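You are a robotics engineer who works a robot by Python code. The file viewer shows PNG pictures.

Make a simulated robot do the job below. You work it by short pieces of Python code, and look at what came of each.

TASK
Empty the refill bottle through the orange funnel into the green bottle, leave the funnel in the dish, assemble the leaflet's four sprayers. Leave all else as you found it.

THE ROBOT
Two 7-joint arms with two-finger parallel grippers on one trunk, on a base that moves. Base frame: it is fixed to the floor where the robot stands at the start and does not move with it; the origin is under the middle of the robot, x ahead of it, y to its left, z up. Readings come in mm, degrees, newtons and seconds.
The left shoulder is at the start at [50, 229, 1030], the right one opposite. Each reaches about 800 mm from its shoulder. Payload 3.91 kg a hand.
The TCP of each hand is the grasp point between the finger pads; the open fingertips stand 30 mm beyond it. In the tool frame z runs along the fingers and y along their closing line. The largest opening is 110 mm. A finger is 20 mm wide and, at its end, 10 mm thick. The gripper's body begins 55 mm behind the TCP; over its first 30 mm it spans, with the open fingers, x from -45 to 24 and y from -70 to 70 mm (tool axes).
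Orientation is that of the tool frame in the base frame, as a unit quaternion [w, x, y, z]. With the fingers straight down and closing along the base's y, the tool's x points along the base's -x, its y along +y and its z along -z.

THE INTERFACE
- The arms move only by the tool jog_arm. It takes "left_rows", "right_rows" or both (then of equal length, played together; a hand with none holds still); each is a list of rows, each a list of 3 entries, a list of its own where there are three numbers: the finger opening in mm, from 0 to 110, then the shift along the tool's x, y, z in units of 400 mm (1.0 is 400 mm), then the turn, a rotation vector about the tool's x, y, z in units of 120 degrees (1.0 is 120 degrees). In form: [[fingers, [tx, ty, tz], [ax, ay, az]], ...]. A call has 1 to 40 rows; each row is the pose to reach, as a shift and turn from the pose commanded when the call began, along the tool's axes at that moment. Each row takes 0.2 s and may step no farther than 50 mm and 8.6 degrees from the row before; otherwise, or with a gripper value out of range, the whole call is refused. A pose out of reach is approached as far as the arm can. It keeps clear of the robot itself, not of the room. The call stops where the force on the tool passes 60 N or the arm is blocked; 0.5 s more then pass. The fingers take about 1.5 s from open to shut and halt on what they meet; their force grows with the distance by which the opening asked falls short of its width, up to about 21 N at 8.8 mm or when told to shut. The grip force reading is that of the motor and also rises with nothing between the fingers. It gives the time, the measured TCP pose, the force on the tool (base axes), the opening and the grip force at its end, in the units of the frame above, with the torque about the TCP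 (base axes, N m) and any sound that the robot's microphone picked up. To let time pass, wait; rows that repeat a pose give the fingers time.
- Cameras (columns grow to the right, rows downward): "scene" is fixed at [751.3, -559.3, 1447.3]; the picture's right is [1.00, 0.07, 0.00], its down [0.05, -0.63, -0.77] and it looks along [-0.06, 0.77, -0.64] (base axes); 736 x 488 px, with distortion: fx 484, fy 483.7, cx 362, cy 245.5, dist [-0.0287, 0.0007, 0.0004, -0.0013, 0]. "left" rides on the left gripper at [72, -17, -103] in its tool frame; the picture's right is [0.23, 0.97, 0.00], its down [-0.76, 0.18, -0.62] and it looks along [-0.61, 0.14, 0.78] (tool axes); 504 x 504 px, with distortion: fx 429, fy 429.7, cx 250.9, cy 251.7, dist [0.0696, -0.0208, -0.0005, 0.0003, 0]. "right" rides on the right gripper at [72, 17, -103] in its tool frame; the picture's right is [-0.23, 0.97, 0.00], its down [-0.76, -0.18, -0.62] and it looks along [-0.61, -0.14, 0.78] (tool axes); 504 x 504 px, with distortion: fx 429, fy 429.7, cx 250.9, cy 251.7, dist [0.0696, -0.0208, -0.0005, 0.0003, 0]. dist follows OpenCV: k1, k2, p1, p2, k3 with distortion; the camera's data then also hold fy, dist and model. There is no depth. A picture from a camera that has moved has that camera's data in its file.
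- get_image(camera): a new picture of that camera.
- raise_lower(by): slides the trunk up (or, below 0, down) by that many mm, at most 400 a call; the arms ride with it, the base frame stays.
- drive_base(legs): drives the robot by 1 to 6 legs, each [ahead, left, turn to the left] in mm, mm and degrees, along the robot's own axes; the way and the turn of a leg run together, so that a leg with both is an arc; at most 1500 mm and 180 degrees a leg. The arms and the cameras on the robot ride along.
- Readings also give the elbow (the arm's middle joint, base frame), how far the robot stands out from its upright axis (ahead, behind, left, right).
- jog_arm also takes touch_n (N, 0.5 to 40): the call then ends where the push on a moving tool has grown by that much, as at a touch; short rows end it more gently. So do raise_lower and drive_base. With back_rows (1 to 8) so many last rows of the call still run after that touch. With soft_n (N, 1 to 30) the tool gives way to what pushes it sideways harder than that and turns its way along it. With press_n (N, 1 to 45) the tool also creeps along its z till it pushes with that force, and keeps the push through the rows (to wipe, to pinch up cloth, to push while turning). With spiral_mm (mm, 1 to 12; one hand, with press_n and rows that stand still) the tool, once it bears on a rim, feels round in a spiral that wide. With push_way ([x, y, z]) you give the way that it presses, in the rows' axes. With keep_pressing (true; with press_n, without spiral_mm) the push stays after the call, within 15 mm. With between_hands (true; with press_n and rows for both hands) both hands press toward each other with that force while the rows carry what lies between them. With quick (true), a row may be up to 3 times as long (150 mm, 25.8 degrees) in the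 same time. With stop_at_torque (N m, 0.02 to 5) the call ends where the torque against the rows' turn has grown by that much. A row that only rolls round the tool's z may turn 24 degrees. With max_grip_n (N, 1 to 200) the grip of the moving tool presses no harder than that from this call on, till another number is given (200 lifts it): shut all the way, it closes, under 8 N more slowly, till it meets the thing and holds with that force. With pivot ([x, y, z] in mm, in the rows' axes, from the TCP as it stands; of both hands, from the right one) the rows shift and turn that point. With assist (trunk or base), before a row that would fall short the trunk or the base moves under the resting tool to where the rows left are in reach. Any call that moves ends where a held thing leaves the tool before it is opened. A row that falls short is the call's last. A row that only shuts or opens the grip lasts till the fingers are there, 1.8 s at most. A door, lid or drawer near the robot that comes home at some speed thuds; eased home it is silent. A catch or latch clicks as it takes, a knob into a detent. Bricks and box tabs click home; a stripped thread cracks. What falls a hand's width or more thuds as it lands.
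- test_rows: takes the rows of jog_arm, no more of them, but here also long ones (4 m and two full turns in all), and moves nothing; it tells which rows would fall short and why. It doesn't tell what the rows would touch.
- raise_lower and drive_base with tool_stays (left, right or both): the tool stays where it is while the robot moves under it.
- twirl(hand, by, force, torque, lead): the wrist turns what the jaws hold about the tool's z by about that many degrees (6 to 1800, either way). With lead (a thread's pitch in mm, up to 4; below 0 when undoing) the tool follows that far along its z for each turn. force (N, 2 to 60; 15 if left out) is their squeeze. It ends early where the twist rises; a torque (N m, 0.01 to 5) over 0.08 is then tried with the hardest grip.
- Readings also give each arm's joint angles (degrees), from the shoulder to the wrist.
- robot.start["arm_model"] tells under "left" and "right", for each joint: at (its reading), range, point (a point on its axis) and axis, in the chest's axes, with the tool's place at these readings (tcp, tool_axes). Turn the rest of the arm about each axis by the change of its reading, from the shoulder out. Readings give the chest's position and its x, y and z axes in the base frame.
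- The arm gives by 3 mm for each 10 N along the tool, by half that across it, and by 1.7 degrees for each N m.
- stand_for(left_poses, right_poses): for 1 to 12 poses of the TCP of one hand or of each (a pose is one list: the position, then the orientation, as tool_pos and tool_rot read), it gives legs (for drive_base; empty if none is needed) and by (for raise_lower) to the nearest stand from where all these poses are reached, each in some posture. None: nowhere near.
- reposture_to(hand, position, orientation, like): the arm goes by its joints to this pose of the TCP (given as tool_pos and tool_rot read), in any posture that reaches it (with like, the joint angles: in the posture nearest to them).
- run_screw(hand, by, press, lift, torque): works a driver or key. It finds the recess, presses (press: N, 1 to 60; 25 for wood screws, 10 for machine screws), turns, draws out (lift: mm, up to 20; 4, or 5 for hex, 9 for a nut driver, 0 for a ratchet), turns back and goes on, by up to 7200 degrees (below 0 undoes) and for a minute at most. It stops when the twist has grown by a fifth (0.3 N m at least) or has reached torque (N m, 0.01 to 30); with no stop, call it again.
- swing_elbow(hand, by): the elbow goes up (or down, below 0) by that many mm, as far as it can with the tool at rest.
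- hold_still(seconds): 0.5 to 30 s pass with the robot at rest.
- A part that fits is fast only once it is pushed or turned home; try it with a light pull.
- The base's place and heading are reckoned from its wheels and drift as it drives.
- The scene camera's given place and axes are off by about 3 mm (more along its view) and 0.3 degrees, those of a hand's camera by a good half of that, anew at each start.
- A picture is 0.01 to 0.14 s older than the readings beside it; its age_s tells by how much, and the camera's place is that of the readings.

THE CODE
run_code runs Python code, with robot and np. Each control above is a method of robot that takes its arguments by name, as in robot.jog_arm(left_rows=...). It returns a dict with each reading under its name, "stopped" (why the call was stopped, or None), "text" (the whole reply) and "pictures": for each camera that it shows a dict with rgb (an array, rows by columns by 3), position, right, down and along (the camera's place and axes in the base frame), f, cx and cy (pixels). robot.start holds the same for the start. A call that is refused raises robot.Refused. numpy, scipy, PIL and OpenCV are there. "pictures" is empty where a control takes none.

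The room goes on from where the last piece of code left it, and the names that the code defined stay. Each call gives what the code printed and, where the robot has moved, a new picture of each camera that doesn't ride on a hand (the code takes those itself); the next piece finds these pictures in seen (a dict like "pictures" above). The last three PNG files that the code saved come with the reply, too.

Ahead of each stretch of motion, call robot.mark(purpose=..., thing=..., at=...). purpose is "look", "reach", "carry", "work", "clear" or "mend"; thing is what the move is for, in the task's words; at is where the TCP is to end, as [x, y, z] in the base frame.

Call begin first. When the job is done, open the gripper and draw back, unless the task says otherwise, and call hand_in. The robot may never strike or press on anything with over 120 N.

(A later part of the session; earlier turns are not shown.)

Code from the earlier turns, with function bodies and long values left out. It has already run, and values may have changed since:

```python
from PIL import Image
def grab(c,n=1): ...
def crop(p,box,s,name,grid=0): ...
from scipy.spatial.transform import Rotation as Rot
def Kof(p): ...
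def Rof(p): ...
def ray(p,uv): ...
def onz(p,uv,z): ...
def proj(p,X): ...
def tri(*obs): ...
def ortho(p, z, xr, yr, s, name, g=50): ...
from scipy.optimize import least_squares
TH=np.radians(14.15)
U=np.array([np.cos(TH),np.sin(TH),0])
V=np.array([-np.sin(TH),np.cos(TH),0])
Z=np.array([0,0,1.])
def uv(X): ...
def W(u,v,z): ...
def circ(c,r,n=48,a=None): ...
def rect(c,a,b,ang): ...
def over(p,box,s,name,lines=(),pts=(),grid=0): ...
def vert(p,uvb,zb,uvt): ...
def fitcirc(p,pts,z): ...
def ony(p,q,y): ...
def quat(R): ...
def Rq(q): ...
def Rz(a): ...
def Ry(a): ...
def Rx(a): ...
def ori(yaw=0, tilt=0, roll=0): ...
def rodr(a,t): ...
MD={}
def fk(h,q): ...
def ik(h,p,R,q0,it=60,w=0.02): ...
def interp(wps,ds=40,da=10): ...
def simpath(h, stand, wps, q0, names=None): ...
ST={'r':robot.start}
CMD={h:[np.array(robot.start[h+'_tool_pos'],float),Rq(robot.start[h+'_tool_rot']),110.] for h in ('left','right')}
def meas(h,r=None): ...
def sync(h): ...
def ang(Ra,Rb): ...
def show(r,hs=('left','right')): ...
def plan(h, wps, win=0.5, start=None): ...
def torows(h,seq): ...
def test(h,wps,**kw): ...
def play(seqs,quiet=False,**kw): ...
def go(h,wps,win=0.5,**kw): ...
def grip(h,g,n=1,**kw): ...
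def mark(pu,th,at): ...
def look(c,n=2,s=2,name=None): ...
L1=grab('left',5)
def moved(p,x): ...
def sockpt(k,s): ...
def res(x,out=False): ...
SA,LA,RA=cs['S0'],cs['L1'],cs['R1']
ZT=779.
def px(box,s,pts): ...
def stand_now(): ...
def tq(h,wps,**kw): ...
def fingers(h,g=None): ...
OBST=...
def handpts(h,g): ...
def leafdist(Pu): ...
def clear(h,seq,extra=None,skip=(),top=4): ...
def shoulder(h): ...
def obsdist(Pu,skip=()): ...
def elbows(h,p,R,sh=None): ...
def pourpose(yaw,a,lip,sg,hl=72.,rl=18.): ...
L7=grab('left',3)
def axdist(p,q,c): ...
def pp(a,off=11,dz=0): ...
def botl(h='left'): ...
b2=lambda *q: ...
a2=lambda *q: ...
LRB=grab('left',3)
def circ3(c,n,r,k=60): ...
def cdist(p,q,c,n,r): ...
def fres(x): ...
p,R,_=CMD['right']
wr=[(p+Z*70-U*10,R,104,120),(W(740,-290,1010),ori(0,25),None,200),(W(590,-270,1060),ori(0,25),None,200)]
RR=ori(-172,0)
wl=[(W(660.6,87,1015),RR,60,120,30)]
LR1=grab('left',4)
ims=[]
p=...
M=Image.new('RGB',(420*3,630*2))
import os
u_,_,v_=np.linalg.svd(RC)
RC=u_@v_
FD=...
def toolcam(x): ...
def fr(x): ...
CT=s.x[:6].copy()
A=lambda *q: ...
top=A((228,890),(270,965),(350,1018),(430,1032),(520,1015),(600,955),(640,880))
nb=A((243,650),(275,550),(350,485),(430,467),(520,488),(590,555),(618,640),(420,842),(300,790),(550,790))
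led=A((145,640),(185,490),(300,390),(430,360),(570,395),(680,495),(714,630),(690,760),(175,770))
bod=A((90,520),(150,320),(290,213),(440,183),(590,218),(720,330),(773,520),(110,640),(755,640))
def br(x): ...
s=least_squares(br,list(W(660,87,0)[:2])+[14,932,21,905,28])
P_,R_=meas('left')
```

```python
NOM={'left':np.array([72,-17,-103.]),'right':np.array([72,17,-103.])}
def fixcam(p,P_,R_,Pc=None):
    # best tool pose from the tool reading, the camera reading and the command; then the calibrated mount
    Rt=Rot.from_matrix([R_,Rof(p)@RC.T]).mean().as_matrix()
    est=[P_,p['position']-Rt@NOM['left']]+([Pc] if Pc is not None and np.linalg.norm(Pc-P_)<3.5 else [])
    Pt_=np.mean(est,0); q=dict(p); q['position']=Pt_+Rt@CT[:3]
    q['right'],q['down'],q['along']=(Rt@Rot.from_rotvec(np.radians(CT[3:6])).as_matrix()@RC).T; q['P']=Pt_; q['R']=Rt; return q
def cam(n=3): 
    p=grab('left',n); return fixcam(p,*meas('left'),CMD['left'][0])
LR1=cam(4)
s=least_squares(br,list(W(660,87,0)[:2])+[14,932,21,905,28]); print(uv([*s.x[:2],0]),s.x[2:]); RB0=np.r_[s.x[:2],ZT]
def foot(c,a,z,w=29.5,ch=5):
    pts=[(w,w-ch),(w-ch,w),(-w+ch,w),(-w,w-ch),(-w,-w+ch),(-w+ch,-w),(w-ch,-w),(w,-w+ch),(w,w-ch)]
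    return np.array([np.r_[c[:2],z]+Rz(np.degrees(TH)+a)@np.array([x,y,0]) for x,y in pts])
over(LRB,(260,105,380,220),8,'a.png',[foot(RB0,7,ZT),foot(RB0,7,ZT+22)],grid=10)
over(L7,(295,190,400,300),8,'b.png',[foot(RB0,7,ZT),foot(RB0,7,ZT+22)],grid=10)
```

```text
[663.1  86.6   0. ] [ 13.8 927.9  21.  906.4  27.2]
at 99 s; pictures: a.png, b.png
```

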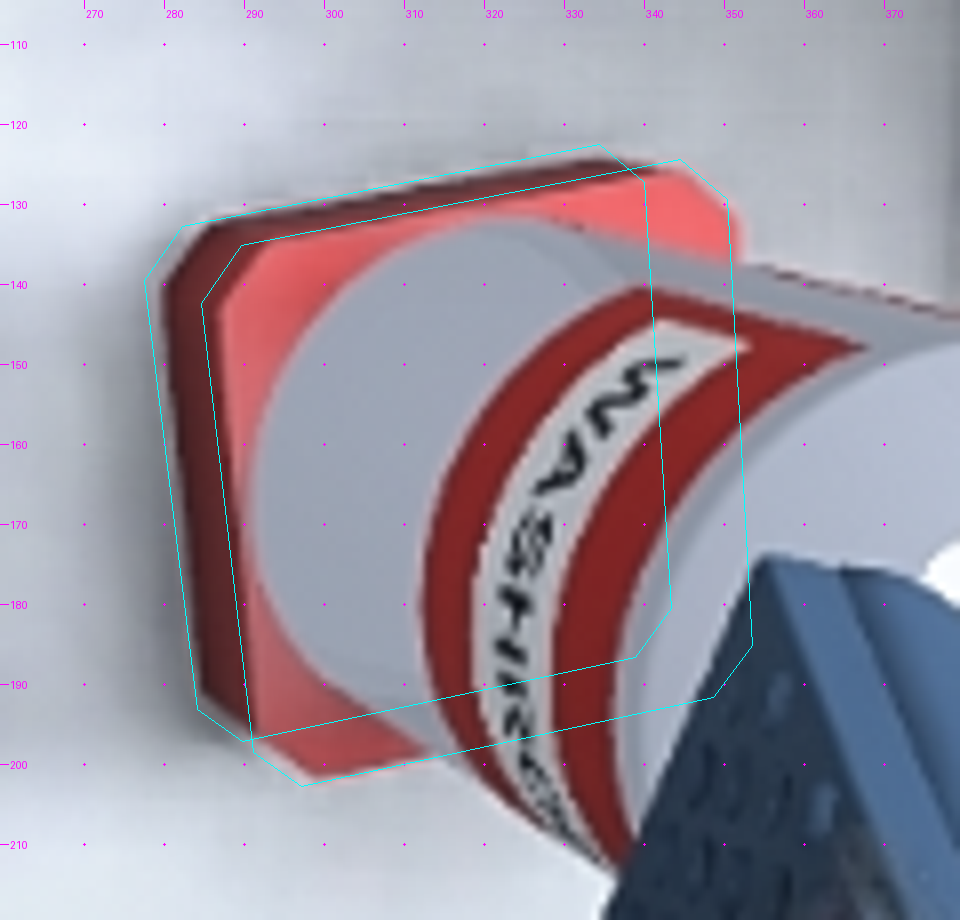

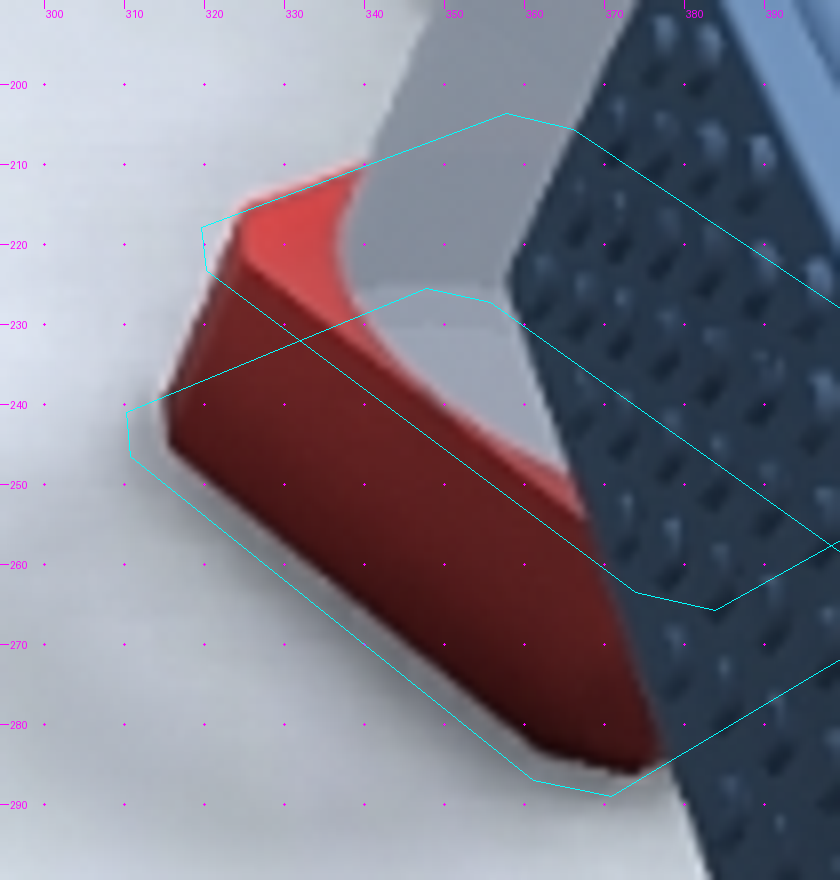

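```python
G=RB0+Z*183
mark('reach','red bottle',G)
go('left',[(G,RR,60,90)],win=0.4,quiet=True)
r=grip('left',0)
RP=ori(-172+82.7,0); T=W(847.3,176,G[2]+40)
w=[(G+Z*48,RR,None,110),(T+Z*10,RP,None,170,38),(T,RP,None,60)]
t=tq('left',w); print(t)
if 25<r['left_finger_gap']<32 and 'short' not in t[1]:
    mark('carry','red bottle',T-Z*37)
    go('left',w)
La=cam()
def sockl(c,z=809.7): return [rect(np.r_[c[:2],z],76,76,np.degrees(TH)+.17),rect(np.r_[c[:2],z],66,66,np.degrees(TH)+.17)]
def heldfoot(p,hz,a): return [foot(p['P']+p['R']@np.array([0,0,hz-dz]),a,(p['P']+p['R']@np.array([0,0,hz-dz]))[2],w=28.7) for dz in (0,22)]
over(La,(100,0,420,280),4,'left.png',sockl(W(846.6,175.9,0))+heldfoot(La,183,0),grid=20)
Sb=grab('scene',3); over(Sb,(360,130,450,260),8,'a.png',sockl(W(846.6,175.9,0))+heldfoot(La,183,0))
```

```text
left uvz [663.6  86.8 960.1] cmd-err [ 0.4  0.2 -1.9] 0.5 deg gap 27.4 gf 21.5 F [ 0.3  0.9 -0.1] T [-0.02, -0.03, 0.0] q [ 98.  22. -90. 103.  98. -91. -91.] elb [ 598.  379. 1146.]
t 101.5 stopped: None | left joints allow a turn about the tool's z of: [80.0, -300.0]
(17, 'every row is in reach')
left uvz [ 846.1  174.9 1001.9] cmd-err [-1.2 -1.1 -0.1] 0.3 deg gap 27.3 gf 21.0 F [ 0.6 -0.6 -0.1] T [0.02, 0.01, -0.01] q [102.  16. -96.  55. 101. -95. -50.] elb [ 604.  349. 1166.]
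t 105.4 stopped: None | left joints allow a turn about the tool's z of: [120.0, -220.0]
at 105 s; pictures: scene, left.png, a.png
```

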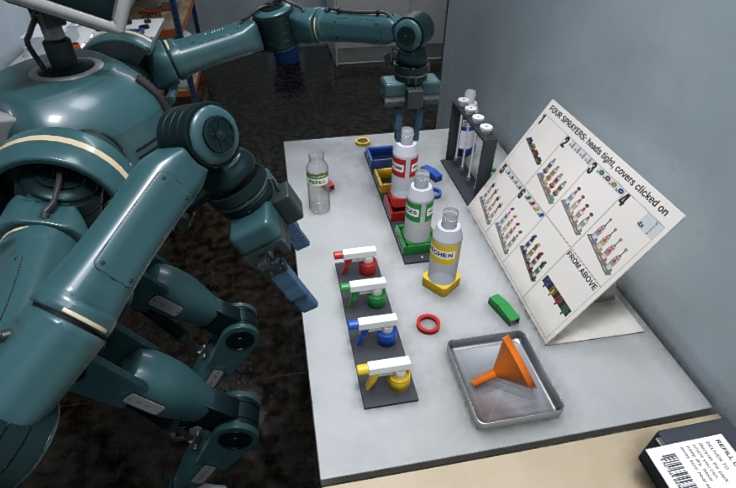

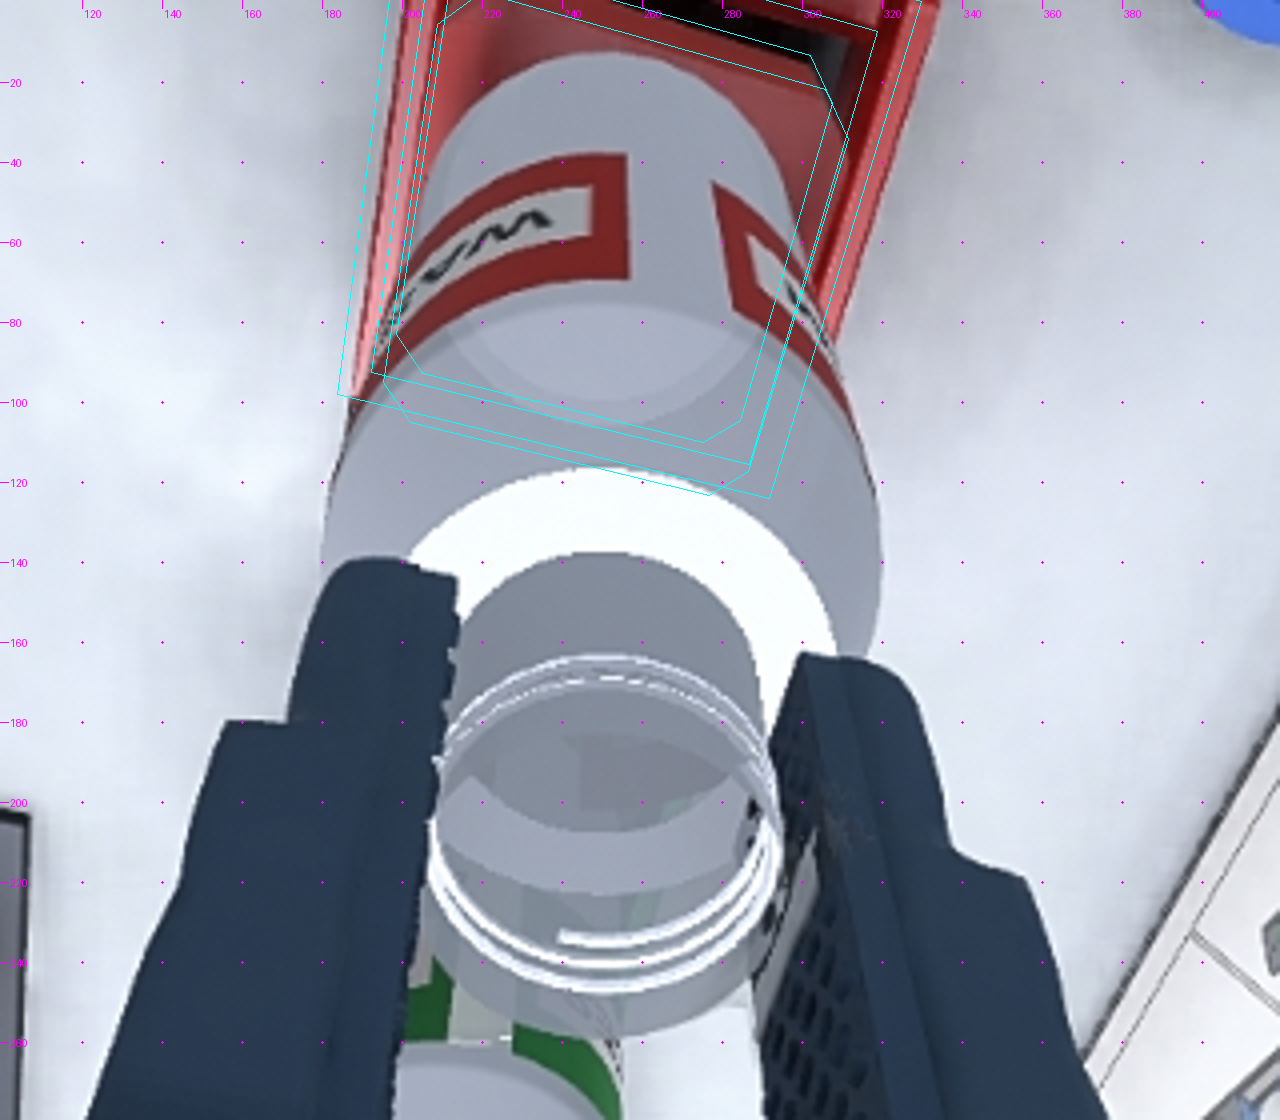

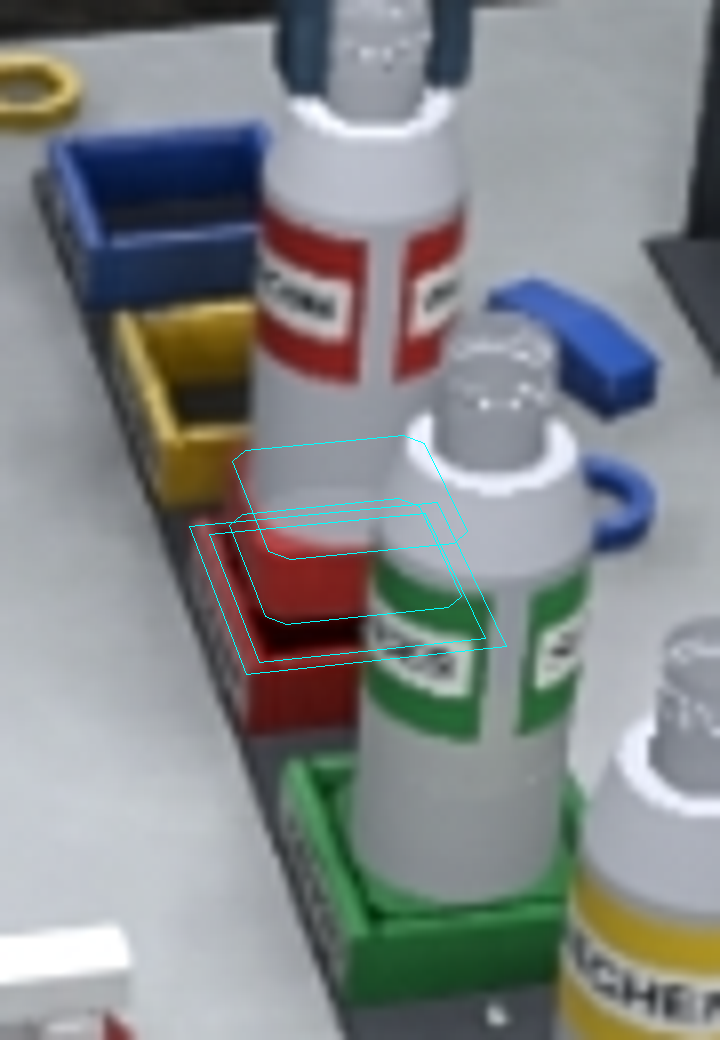

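```python
T=W(849.3,176.5,965)
mark('carry','red bottle',T)
r=go('left',[(T+Z*33,RP,None,30),(T-Z*4,RP,None,25)],win=0.2,touch_n=5)
La=cam(); over(La,(100,0,420,280),3,'left.png',sockl(W(848.6,175.9,0)),grid=20)
```

```text
left uvz [849.3 177.3 966.6] cmd-err [0.  0.8 5.6] 0.3 deg gap 27.3 gf 21.2 F [0.7 0.8 1.5] T [-0.03, -0.09, -0.01] q [ 98.  16. -96.  56.  99. -92. -50.] elb [ 603.  354. 1146.]
t 107.9 stopped: stopped in row 10 (left hand): the force on the tool changed by as much as was asked; the commanded pose now lies on the row's line, as far along as the tool got | left joints allow a turn about the tool's z of: [120.0, -220.0] / stopped in row 10 (left hand): the force on the tool changed by as much as was asked; the commanded pose now lies on the row's line, as far along as the tool got
at 108 s; pictures: scene, left.png
```

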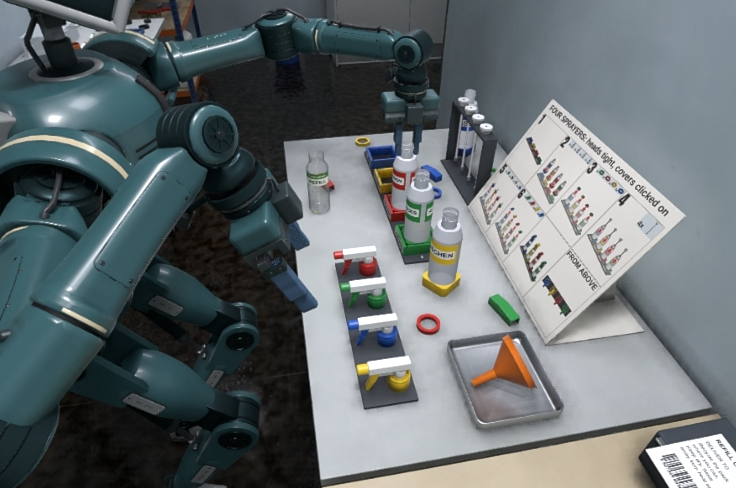

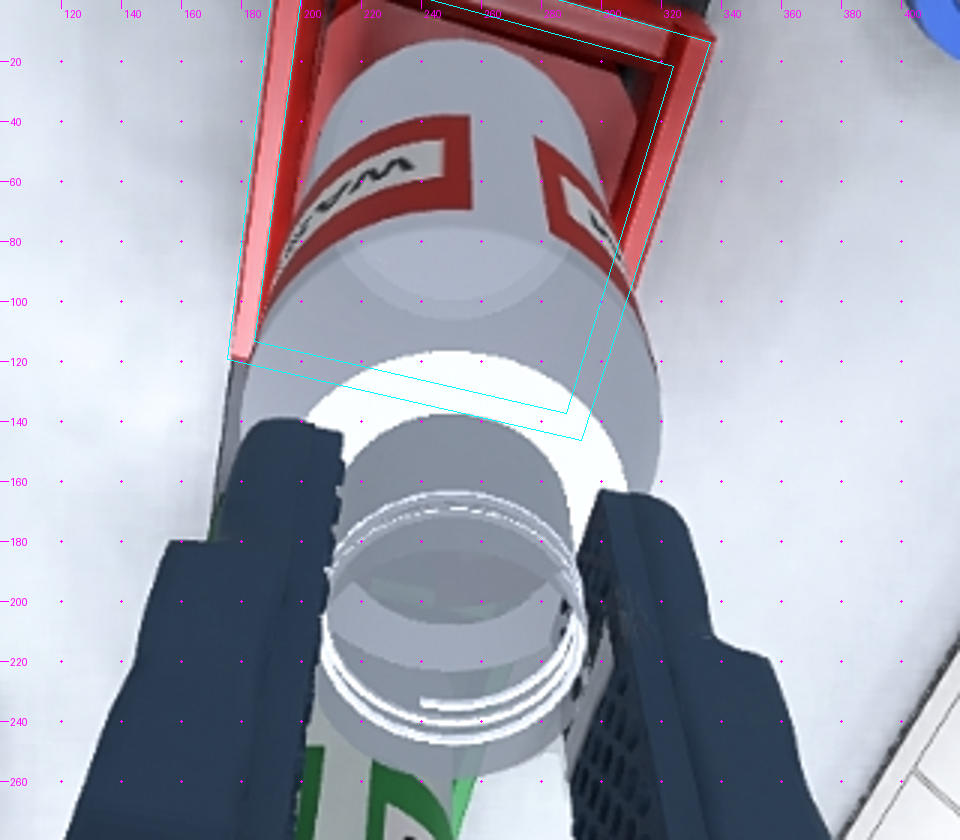

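```python
mark('clear','red bottle',W(849,176,1040))
grip('left',50,quiet=True)
go('left',[(W(849.3,176.5,1040),RP,50,140)],win=0.4)
LS=cam(); look('left')
OBST['red']=('c',849,176,29,963)
tg={'ybot':(865,-69,962),'bbot':(1095,443,962),'gring':(1124,305,810),'rring':(809,-171,810),'yring':(812,534,810),'tube hi':(1035,356,1160),'s hi':(849,296,1160),'s hi2':(849,56,1160),'s':(849,296,965),'yhead':(730,-285,850),'rhead':(730,-15,850),'gcov':(955,-167,810)}
def bestq(h,stand,p,R):
    Rb=Rz(np.degrees(TH)+stand[2]); pb=W(stand[0],stand[1],stand[3]); best=None
    for q0 in (ST['r']['left_joint angles'],MD['left']['at']):
        q0=np.array(q0,float)
        q,e,pts=ik(h,Rb.T@(p-pb),Rb.T@R,q0,60)
        m=np.min(np.minimum(q-MD[h]['lo'],MD[h]['hi']-q)[:6])
        if best is None or (round(e),-m)<(round(best[1]),-best[2]): best=(q,e,m,uv(Rb@pts[3]+pb))
    return best
for st in [(400,150,-50,1210),(410,130,-40,1210)]:
    sh=W(st[0],st[1],st[3])+Rz(np.degrees(TH)+st[2])@np.array([50,229,0]); print(st,'shoulder',uv(sh))
    for n,p in tg.items():
        q,e,m,el=bestq('left',st,W(*p),ori(-50,0)); print('  ',n,'d %.0f'%np.linalg.norm(W(*p)+Z*190-sh),'err %.0f margin %.0f'%(e,m),q.round(),el.round())
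r=robot.stand_for(left_poses=[list(map(float,W(*tg[n])))+list(map(float,quat(ori(-50,0)))) for n in tg]); print(r['text'])
```

```text
left uvz [ 848.7  176.  1041. ] cmd-err [-0.6 -0.5  1. ] 0.3 deg gap 50.3 gf 0.0 F [-0.4 -0.3  0.7] T [0.01, -0.01, 0.03] q [ 104.   14.  -92.   51.  100. -100.  -52.] elb [ 603.  339. 1177.]
t 109.8 stopped: None | left joints allow a turn about the tool's z of: [120.0, -230.0]
(400, 150, -50, 1210) shoulder [ 607.6  258.9 1210. ]
   ybot d 421 err 0 margin 33 [ 87.  47. -97. 100.  86. -82.  54.] [ 916.  224. 1197.]
   bbot d 524 err 0 margin 42 [ 47. 105. -75.  69. 110. -69. -38.] [ 816.  485. 1255.]
   gring d 559 err 0 margin 53 [ 53.  77. -88.  55. 104. -58. -26.] [ 882.  393. 1156.]
   rring d 519 err 0 margin 43 [ 68.  21. -94.  71.  74. -72.  53.] [ 856.  110. 1097.]
   yring d 402 err 0 margin 15 [  49.  120. -132.  105.  112.  -11.  -42.] [ 745.  525. 1293.]
   tube hi d 460 err 0 margin 25 [ 35. 122. -40.  90. 116. -89. -20.] [ 766.  490. 1344.]
   s hi d 282 err 0 margin 11 [ 63. 132. -44. 133. 120. -95.   9.] [ 681.  543. 1313.]
   s hi2 d 345 err 0 margin 24 [-23. 123.  38. 119. 122. -84.  45.] [ 856.  356. 1370.]
   s d 250 err 0 margin 5 [ 71. 124. -93. 139.  83. -70.  16.] [ 717.  545. 1260.]
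   yhead d 583 err 0 margin 18 [ 72.  -5. -92.  43.  78. -76.  50.] [ 759.    5. 1114.]
   rhead d 345 err 0 margin 25 [ 67.  44. -98. 119.  63. -78.  79.] [ 901.  221. 1114.]
   gcov d 588 err 0 margin 37 [ 69.  18. -89.  39.  81. -71.  22.] [ 848.   95. 1101.]
(410, 130, -40, 1210) shoulder [ 595.5  273.3 1210. ]
   ybot d 439 err 0 margin 34 [ 88.  35. -98.  96.  87. -81.  51.] [ 902.  226. 1198.]
   bbot d 531 err 0 margin 38 [ 23.  92. -37.  67.  97. -77. -35.] [ 807.  501. 1215.]
   gring d 570 err 0 margin 48 [ 59.  64. -86.  50.  95. -63. -26.] [ 870.  396. 1133.]
   rring d 536 err 0 margin 33 [ 68.  10. -95.  65.  73. -74.  49.] [ 834.  115. 1091.]
   yring d 399 err 0 margin 35 [  29.  112. -110.  106.  106.  -12.  -34.] [ 743.  534. 1293.]
   tube hi d 469 err 0 margin 26 [ 12. 117. -16.  87. 116. -89. -20.] [ 767.  493. 1347.]
   s hi d 290 err 0 margin 13 [ 46. 125. -30. 131. 121. -90.   9.] [ 679.  543. 1339.]
   s hi2 d 362 err 0 margin 19 [ 123.   55. -102.  115.  113.  -96.   49.] [ 878.  353. 1312.]
   s d 260 err 0 margin 7 [ 73. 110. -90. 137.  82. -75.  18.] [ 722.  556. 1236.]
   yhead d 599 err 0 margin 3 [ 70. -20. -90.  31.  75. -77.  42.] [ 722.    7. 1112.]
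   rhead d 361 err 0 margin 29 [  69.   34. -100.  115.   64.  -78.   76.] [ 886.  232. 1109.]
   gcov d 606 err 0 margin 21 [ 69.   1. -88.  23.  80. -71.  13.] [ 809.   76. 1099.]
legs: [[150.0, 225.0, 0.0], [0.0, 0.0, -90.0]]
by: 0.0
at 110 s; pictures: scene, left.png
```

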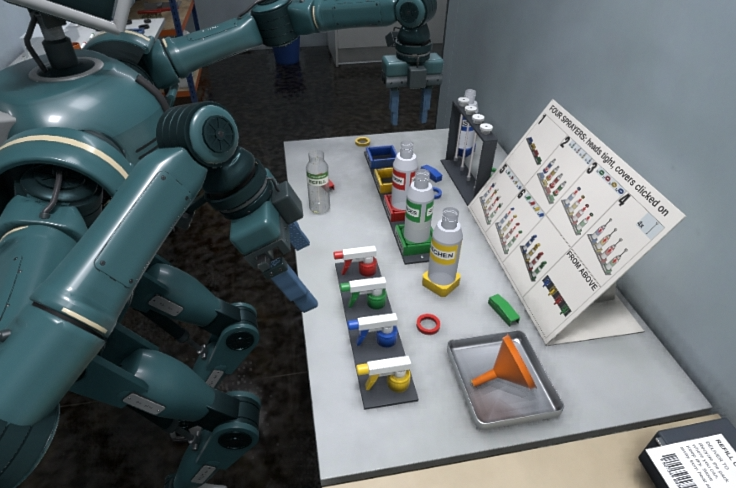

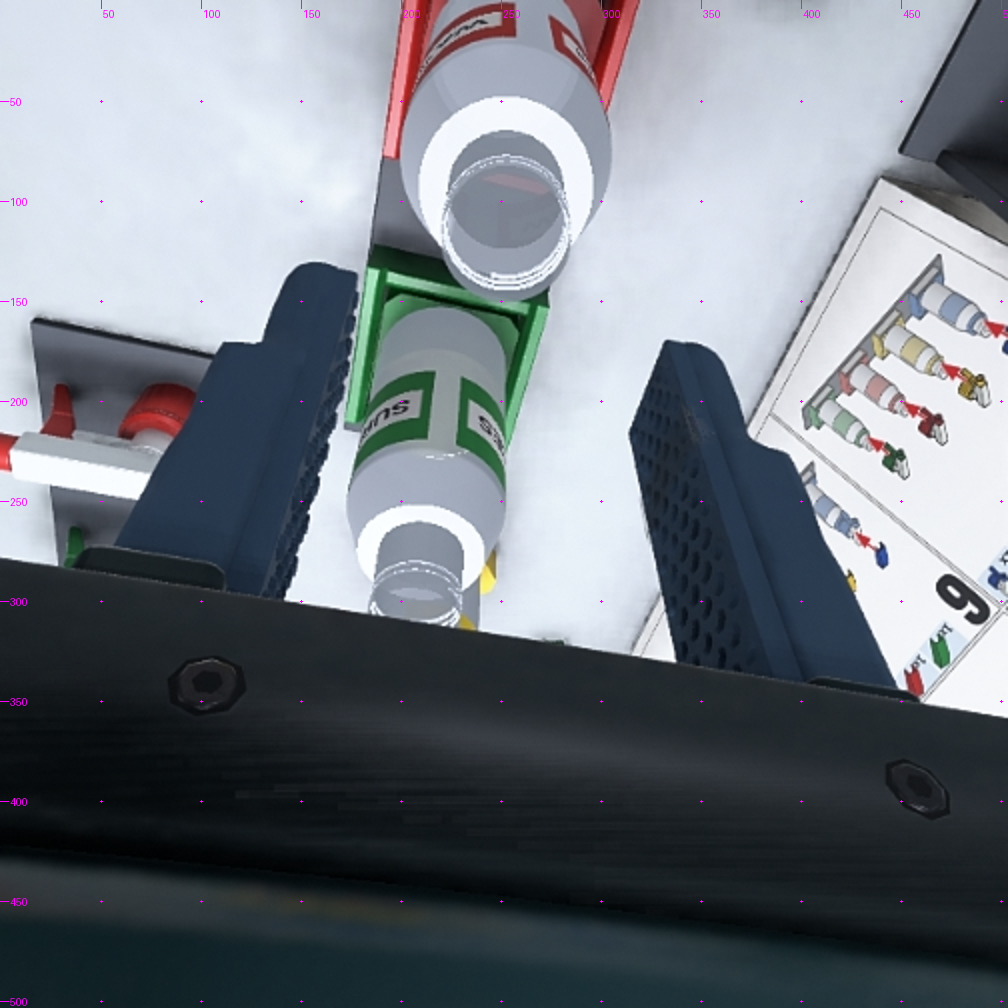

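```python
def onv(p,q,v):
    o,d=ray(p,q); return uv(o+d*(v-o@V)/(d@V))
for v in (-100,-130):
    print(v,'hip',onv(SA,(48,360),v),'knee',onv(SA,(236,438),v),'knee front',onv(SA,(259,425),v+40),'thigh top',onv(SA,(140,335),v+50))
for v in (130,160): print(v,'left knee',onv(SA,(238,340),v),'thigh',onv(SA,(190,275),v+40))
# ask for stands that need a high trunk
for p in [(1100,300,1200),(1150,300,1130),(1120,305,810)]:
    for extra in ([],[(849,296,1230)]):
        r=robot.stand_for(left_poses=[list(map(float,W(*q)))+list(map(float,quat(ori(-50,0)))) for q in [p]+extra]); print(p,extra,r['text'].replace('\n',' '))
Sb=grab('scene',2); q=dict(Sb); q['rgb']=(255*(Sb['rgb']/255.)**0.6).astype(np.uint8); crop(q,(0,200,340,488),4,'a.png',20)
```

```text
-100 hip [ 125.3 -100.   732.1] knee [ 403.4 -100.   376.5] knee front [454.  -60.  351.6] thigh top [273.4 -50.  714.3]
-130 hip [ 147.7 -130.   766.2] knee [ 412.5 -130.   427.7] knee front [460.2 -90.  400.8] thigh top [287.5 -80.  746.7]
130 left knee [415.8 130.  455.2] thigh [335.7 170.  661.9]
160 left knee [409.6 160.  420.5] thigh [327.1 200.  635.7]
(1100, 300, 1200) [] legs: [[150.0, 225.0, 0.0], [0.0, 0.0, -90.0]] by: 0.0
(1100, 300, 1200) [(849, 296, 1230)] legs: [[150.0, 225.0, 0.0], [0.0, 0.0, -90.0]] by: 0.0
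(1150, 300, 1130) [] legs: [[150.0, 225.0, 0.0], [0.0, 0.0, -90.0]] by: 0.0
(1150, 300, 1130) [(849, 296, 1230)] legs: [[150.0, 225.0, 0.0], [0.0, 0.0, -90.0]] by: 0.0
(1120, 305, 810) [] legs: [[150.0, 225.0, 0.0], [0.0, 0.0, -90.0]] by: -100.0
(1120, 305, 810) [(849, 296, 1230)] legs: [[150.0, 225.0, 0.0], [0.0, 0.0, -90.0]] by: -100.0
at 110 s; pictures: scene, a.png
```

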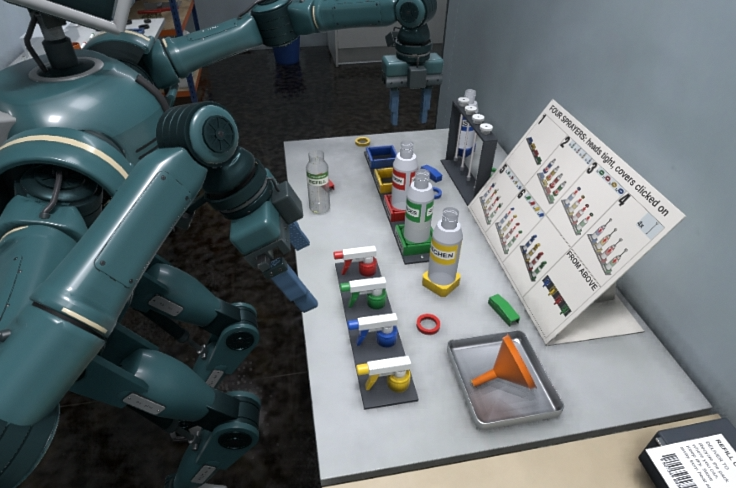

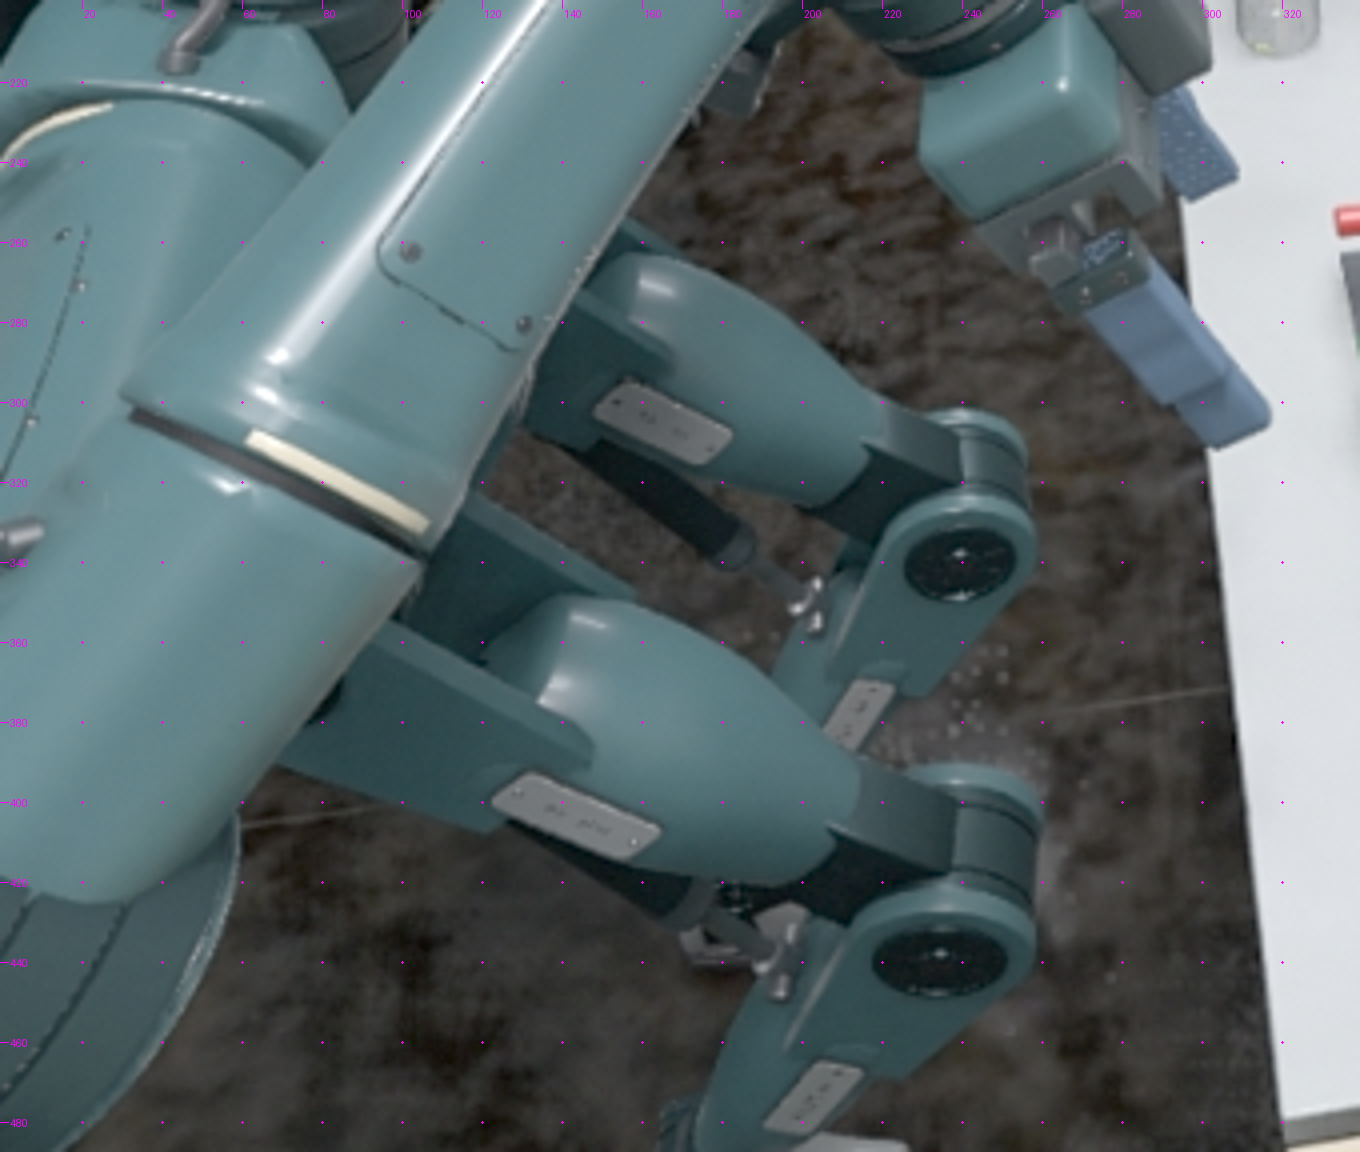

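```python
def drive_to(u,v,psi,**kw):
    x,y,hd=ST['r']['robot x, y, heading']; turn=np.degrees(TH)+psi-hd
    t=W(u,v,0)-np.array([x,y,0]); d=Rz(-(hd+turn/2))@t; k=1 if abs(turn)<.1 else np.radians(turn/2)/np.sin(np.radians(turn/2))
    r=robot.drive_base(legs=[[float(d[0]*k),float(d[1]*k),float(turn)]],**kw); ST['r']=r
    for h in CMD: sync(h)
    show(r); print('stand',np.round(stand_now(),1),'shoulder',uv(shoulder('left'))); return r
def lift(by,**kw):
    r=robot.raise_lower(by=by,**kw); ST['r']=r
    for h in CMD: sync(h)
    show(r,['left']); return r
mark('reach','yellow bottle',W(865,-69,962))
lift(105)
drive_to(388,132,-45)
La=cam(); look('left')
```

```text
left uvz [ 849.6  175.4 1144.1] cmd-err [0. 0. 0.] 0.0 deg gap 50.3 gf 0.0 F [0.2 0.3 1. ] T [0.0, 0.0, -0.01] q [105.  14. -94.  51. 102. -99. -52.] elb [ 602.  339. 1287.]
t 111.8 stopped: None | 
left uvz [ 889.4 -206.6 1146.2] cmd-err [0. 0. 0.] 0.0 deg gap 50.3 gf 0.0 F [ 0.3  0.1 -0.2] T [0.0, 0.03, -0.01] q [105.  14. -94.  51. 102. -99. -52.] elb [ 834.   84. 1287.]
right uvz [ 391.4 -335.  1164.5] cmd-err [0. 0. 0.] 0.0 deg gap 103.5 gf 0.1 F [ 0.1 -0.3  0.1] T [0.0, 0.01, -0.03] q [  72.   87.  -39.  138.  -85.   97. -130.] elb [  65. -306. 1213.]
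t 114.3 stopped: None | 
stand [ 387.3  130.4  -45.4 1208.9] shoulder [ 585.3  255.9 1208.9]
at 114 s; pictures: scene, left.png
```

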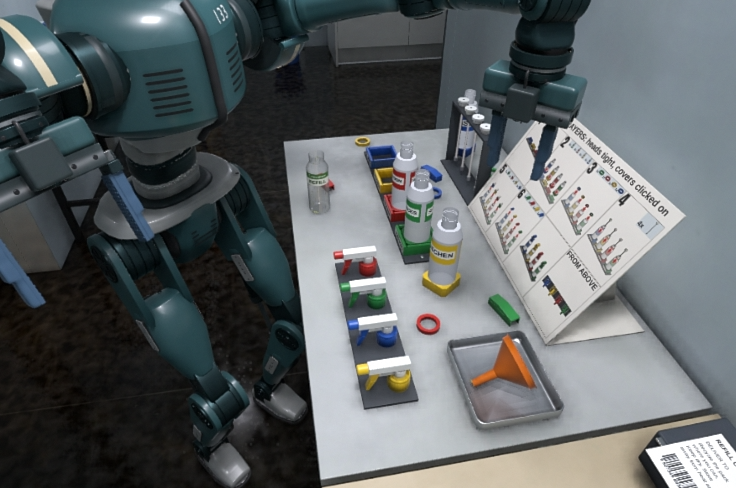

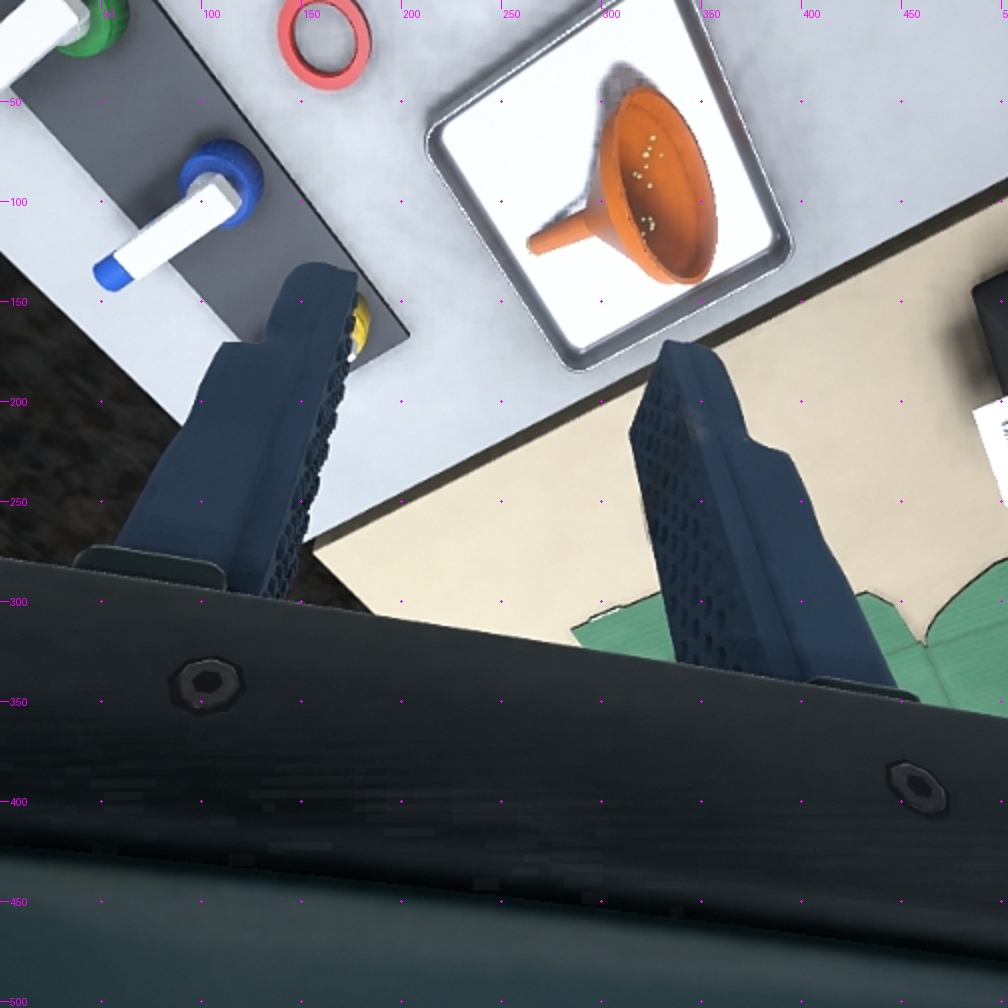

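```python
LB0=La
print('rring',uv(onz(LB0,(162,20.3),788)),uv(onz(RA,(83.3,176.3),788)),uv(onz(SA,(427.8,322),788)))
print('plate BR',uv(onz(LB0,(204.5,167.3),782)),uv(onz(SA,(417.8,399),782)))
e=[uv(onz(LB0,q,ZT)) for q in [(0,126.5),(90,213.5),(153,269.5),(300,194),(500,92)]]; print(e)
print('front edge dir',np.degrees(np.arctan2(*(e[0]-e[1])[[0,1]])),'side dir',np.degrees(np.arctan2(*(e[4]-e[2])[[1,0]])))
print('scene corner',uv(onz(SA,(320,478),ZT)),uv(onz(SA,(711,407),ZT)))
```

```text
rring [ 810.1 -173.1  788. ] [ 806.4 -168.8  788. ] [ 809.7 -173.6  788. ]
plate BR [ 752.2 -319.5  782. ] [ 753.  -319.5  782. ]
[array([ 586.9, -162.1,  779. ]), array([ 586.5, -296.7,  779. ]), array([ 592.9, -413.3,  779. ]), array([ 831.3, -414.1,  779. ]), array([1066. , -416.7,  779. ])]
front edge dir 0.18191791946139482 side dir -0.4030899141095724
scene corner [ 589.7 -415.   779. ] [1203.2 -413.9  779. ]
at 114 s; pictures: none, as the robot has not moved
```

```python
RY=ori(-53.5,0)
w=[(W(865,-69,1040),RY,60,170,42),(W(865,-69,1015),RY,60,100)]
print(tq('left',w))
mark('reach','yellow bottle',W(865,-69,962))
go('left',w)
La=cam(); 
def botlines(c,z0=ZT,a=None):
    L=[circ(np.r_[c[:2],z0+h],r) for h,r in [(179.5,13.9),(149,13.9),(149,21),(127.3,27.3)]]
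    return L+([foot(c,a,z0+22,w=28.7)] if a is not None else [])
over(La,(170,0,350,200),5,'a.png',botlines(W(865,-69,0),a=36.5),grid=10)
```

```text
(14, 'every row is in reach')
left uvz [ 866.8  -68.9 1013.5] cmd-err [ 1.8  0.1 -1.5] 0.4 deg gap 60.1 gf 0.1 F [ 0.4 -0.1 -0.4] T [0.01, 0.02, 0.0] q [  99.   44. -103.   98.   96.  -82.   45.] elb [ 894.  226. 1243.]
t 117.5 stopped: None | left joints allow a turn about the tool's z of: [210.0, -130.0]
at 117 s; pictures: scene, a.png
```

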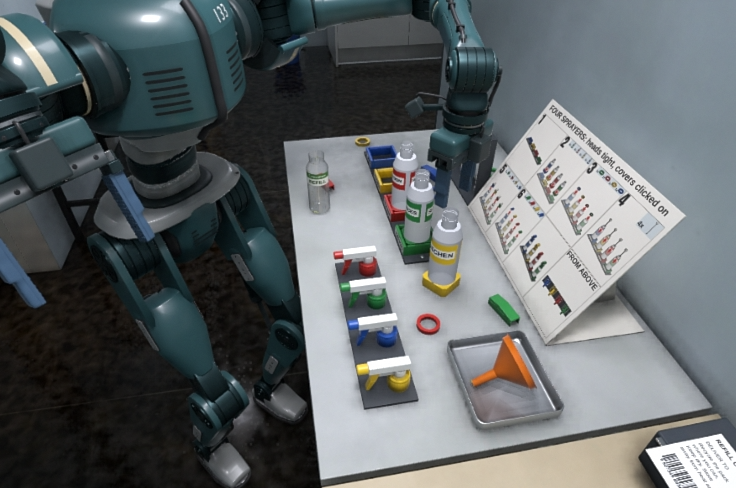

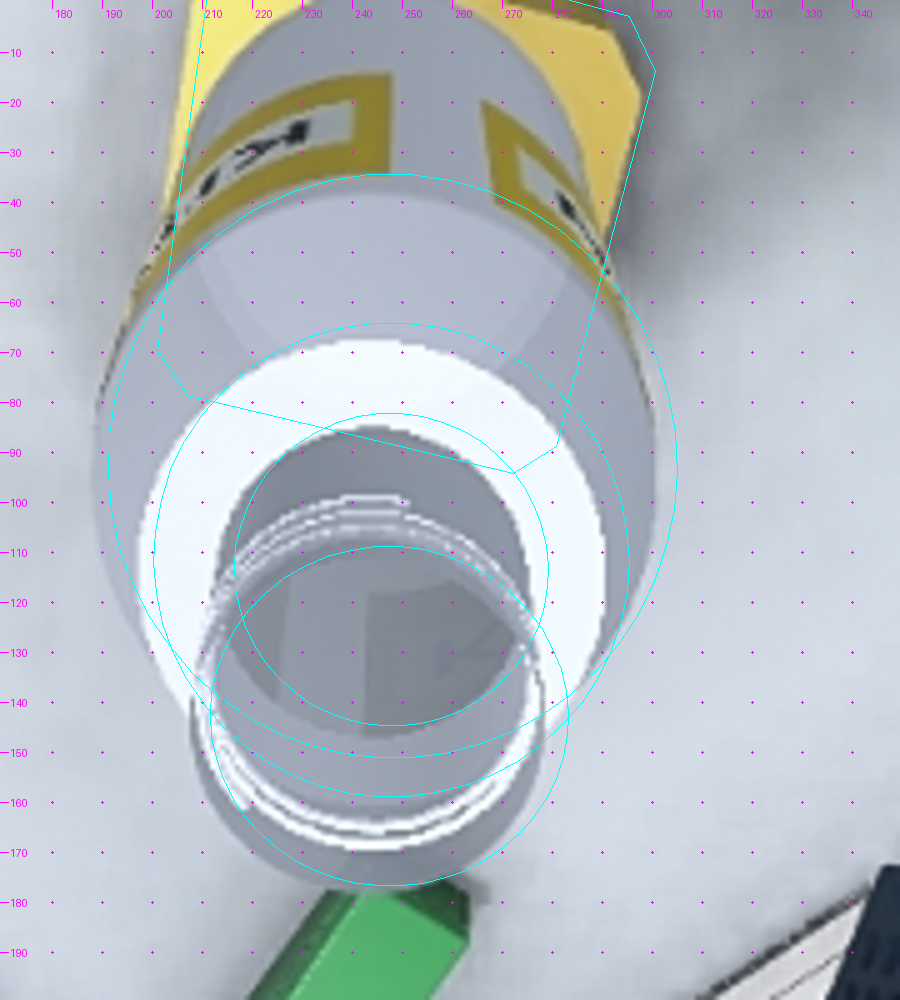

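```python
from scipy.ndimage import gaussian_filter, map_coordinates
def grads(p,sig=0.7):
    I=p['rgb'].astype(float); return [gaussian_filter(I[...,k],sig,order=(0,1)) for k in range(3)],[gaussian_filter(I[...,k],sig,order=(1,0)) for k in range(3)]
def fproj(p,X):
    Xc=(X-p['position'])@Rof(p); x=Xc[...,0]/Xc[...,2];y=Xc[...,1]/Xc[...,2]
    k1,k2,p1,p2,k3=p['dist']; r2=x*x+y*y; f=1+k1*r2+k2*r2*r2
    return np.stack([(x*f+2*p1*x*y+p2*(r2+2*x*x))*p['f']+p['cx'],(y*f+p1*(r2+2*y*y)+2*p2*x*y)*p['fy']+p['cy']],-1)
def escore(p,G,lines):
    s=0;n=0
    for L in lines:
        q=fproj(p,L); t=np.gradient(q,axis=-2); t/=np.linalg.norm(t,axis=-1,keepdims=True)+1e-9
        c=[q[...,1],q[...,0]]; e=0
        for k in range(3): e=e+(map_coordinates(G[0][k],c,order=1)*t[...,1]-map_coordinates(G[1][k],c,order=1)*t[...,0])**2
        s=s+(e**.25).sum(-1); n+=L.shape[-2]
    return s/n
def shiftfit(p,lines,rng=6):
    G=grads(p); best=np.zeros(3)
    for R_,st in ((rng,.5),(.6,.1)):
        d=np.arange(-R_,R_+1e-6,st); D=np.array([[a,b,0] for a in d for b in d])+best
        sc=escore(p,G,[L[None]+D[:,None] for L in lines]); best=D[sc.argmax()]
    return best,sc.max()
def arc(p,c,r,half=180,far=False,n=50):
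    d=p['position']-c; a0=np.arctan2(d[1],d[0])+(np.pi if far else 0); t=a0+np.radians(np.linspace(-half,half,n))
    return np.array(c)+r*np.stack([np.cos(t),np.sin(t),0*t],1)
def fitneck(p,c,z0,rng=6,ring=False):
    c=np.array([c[0],c[1],0.])
    L=[arc(p,c+Z*(z0+149),21,110),arc(p,c+Z*(z0+149),13.9,85),arc(p,c+Z*(z0+179.5),13.9,70,True)]
    d,s=shiftfit(p,L,rng); print('neck',uv(c+d),'score %.2f'%s); return c+d
YB=fitneck(La,W(865,-69,0),ZT)
over(La,(170,0,350,200),4,'a.png',botlines(YB,a=36.5),grid=10)
crop(LS,(165,240,255,320),10,'b.png')
print(uv(fitneck(LS,W(849,176,0),783)),uv(fitneck(LS,W(849,56,0),783)))
```

```text
neck [864.7 -71.1   0. ] score 6.76
neck [849.4 177.3   0. ] score 7.81
neck [850.3  56.7   0. ] score 5.88
[849.4 177.3   0. ] [850.3  56.7   0. ]
at 117 s; pictures: a.png, b.png
```

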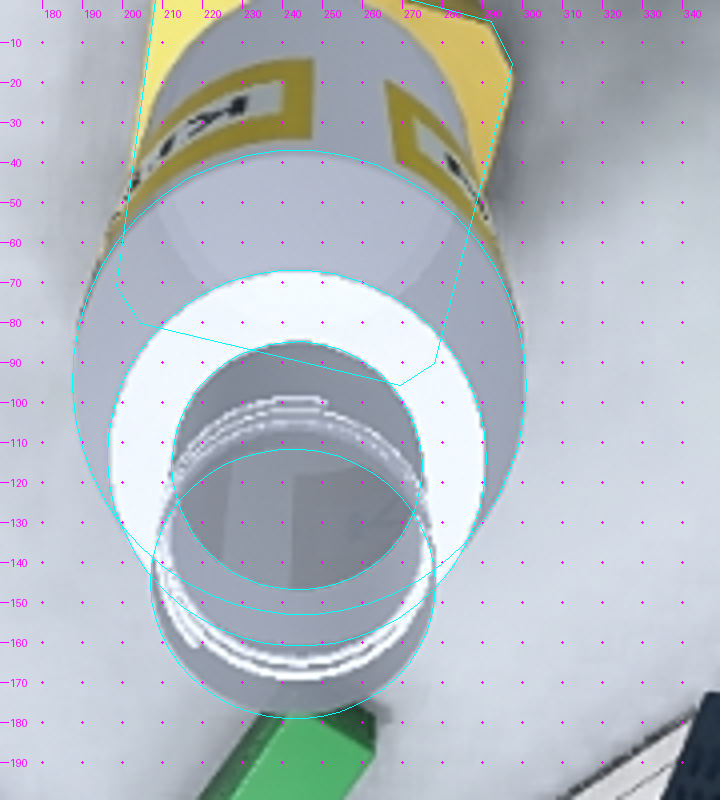

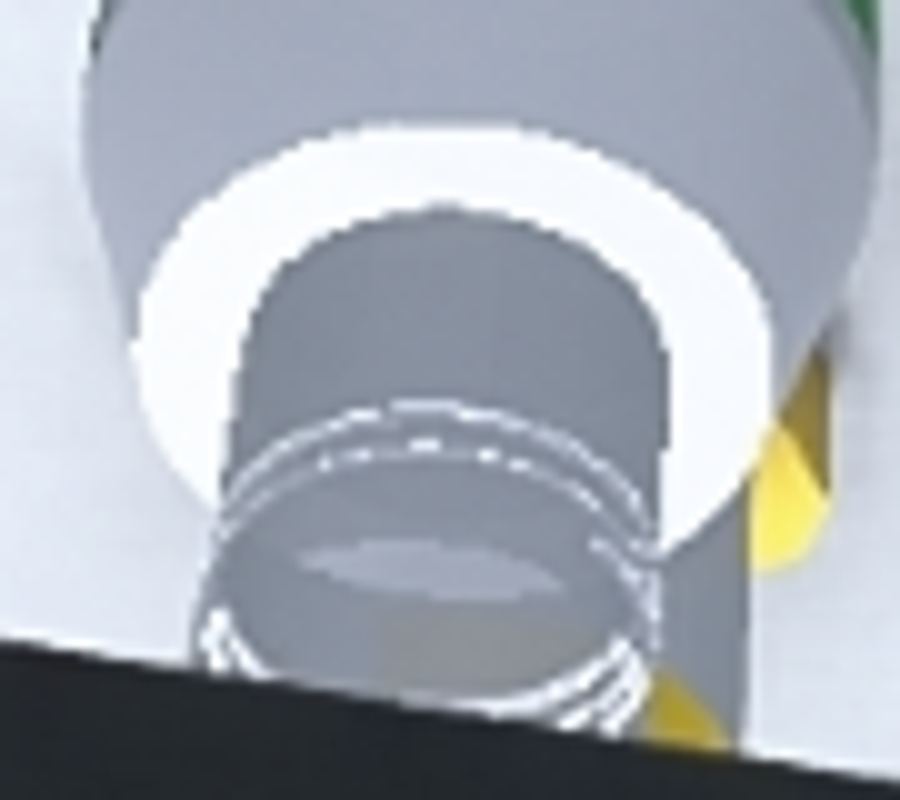

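```python
G=YB+Z*962
RP=ori(90,0); T=W(849,296,1002)
w=[(G+Z*45,RY,None,110),(W(945,-20,1012),ori(-35,0),None,170,40),(W(948,225,1012),ori(50,0),None,170,40),(W(880,296,1012),ori(82,0),None,150,40),(T+Z*8,RP,None,100),(T,RP,None,50)]
t=tq('left',[(G,RY,60,90)]+w+[(T-Z*36,RP,None,50)]); print(t)
ex=np.array([[0,0,z,28.] for z in (60,90,120)]+[[0,0,165,39]])
clear('left',plan('left',w,start=(G,RY,28.)),extra=ex,skip=('yellow','table','funnel'),top=5)
```

```text
(31, 'every row is in reach')
clear [('socks', (-12, 24, [0.0, 0.0, 165.0])), ('red', (30, 14, [0.0, 0.0, 165.0])), ('green', (30, 9, [0.0, 0.0, 165.0])), ('rack', (31, 15, [0.0, 0.0, 165.0])), ('leaf', (46, 14, [0.0, 0.0, 165.0]))]
at 117 s; pictures: scene
```

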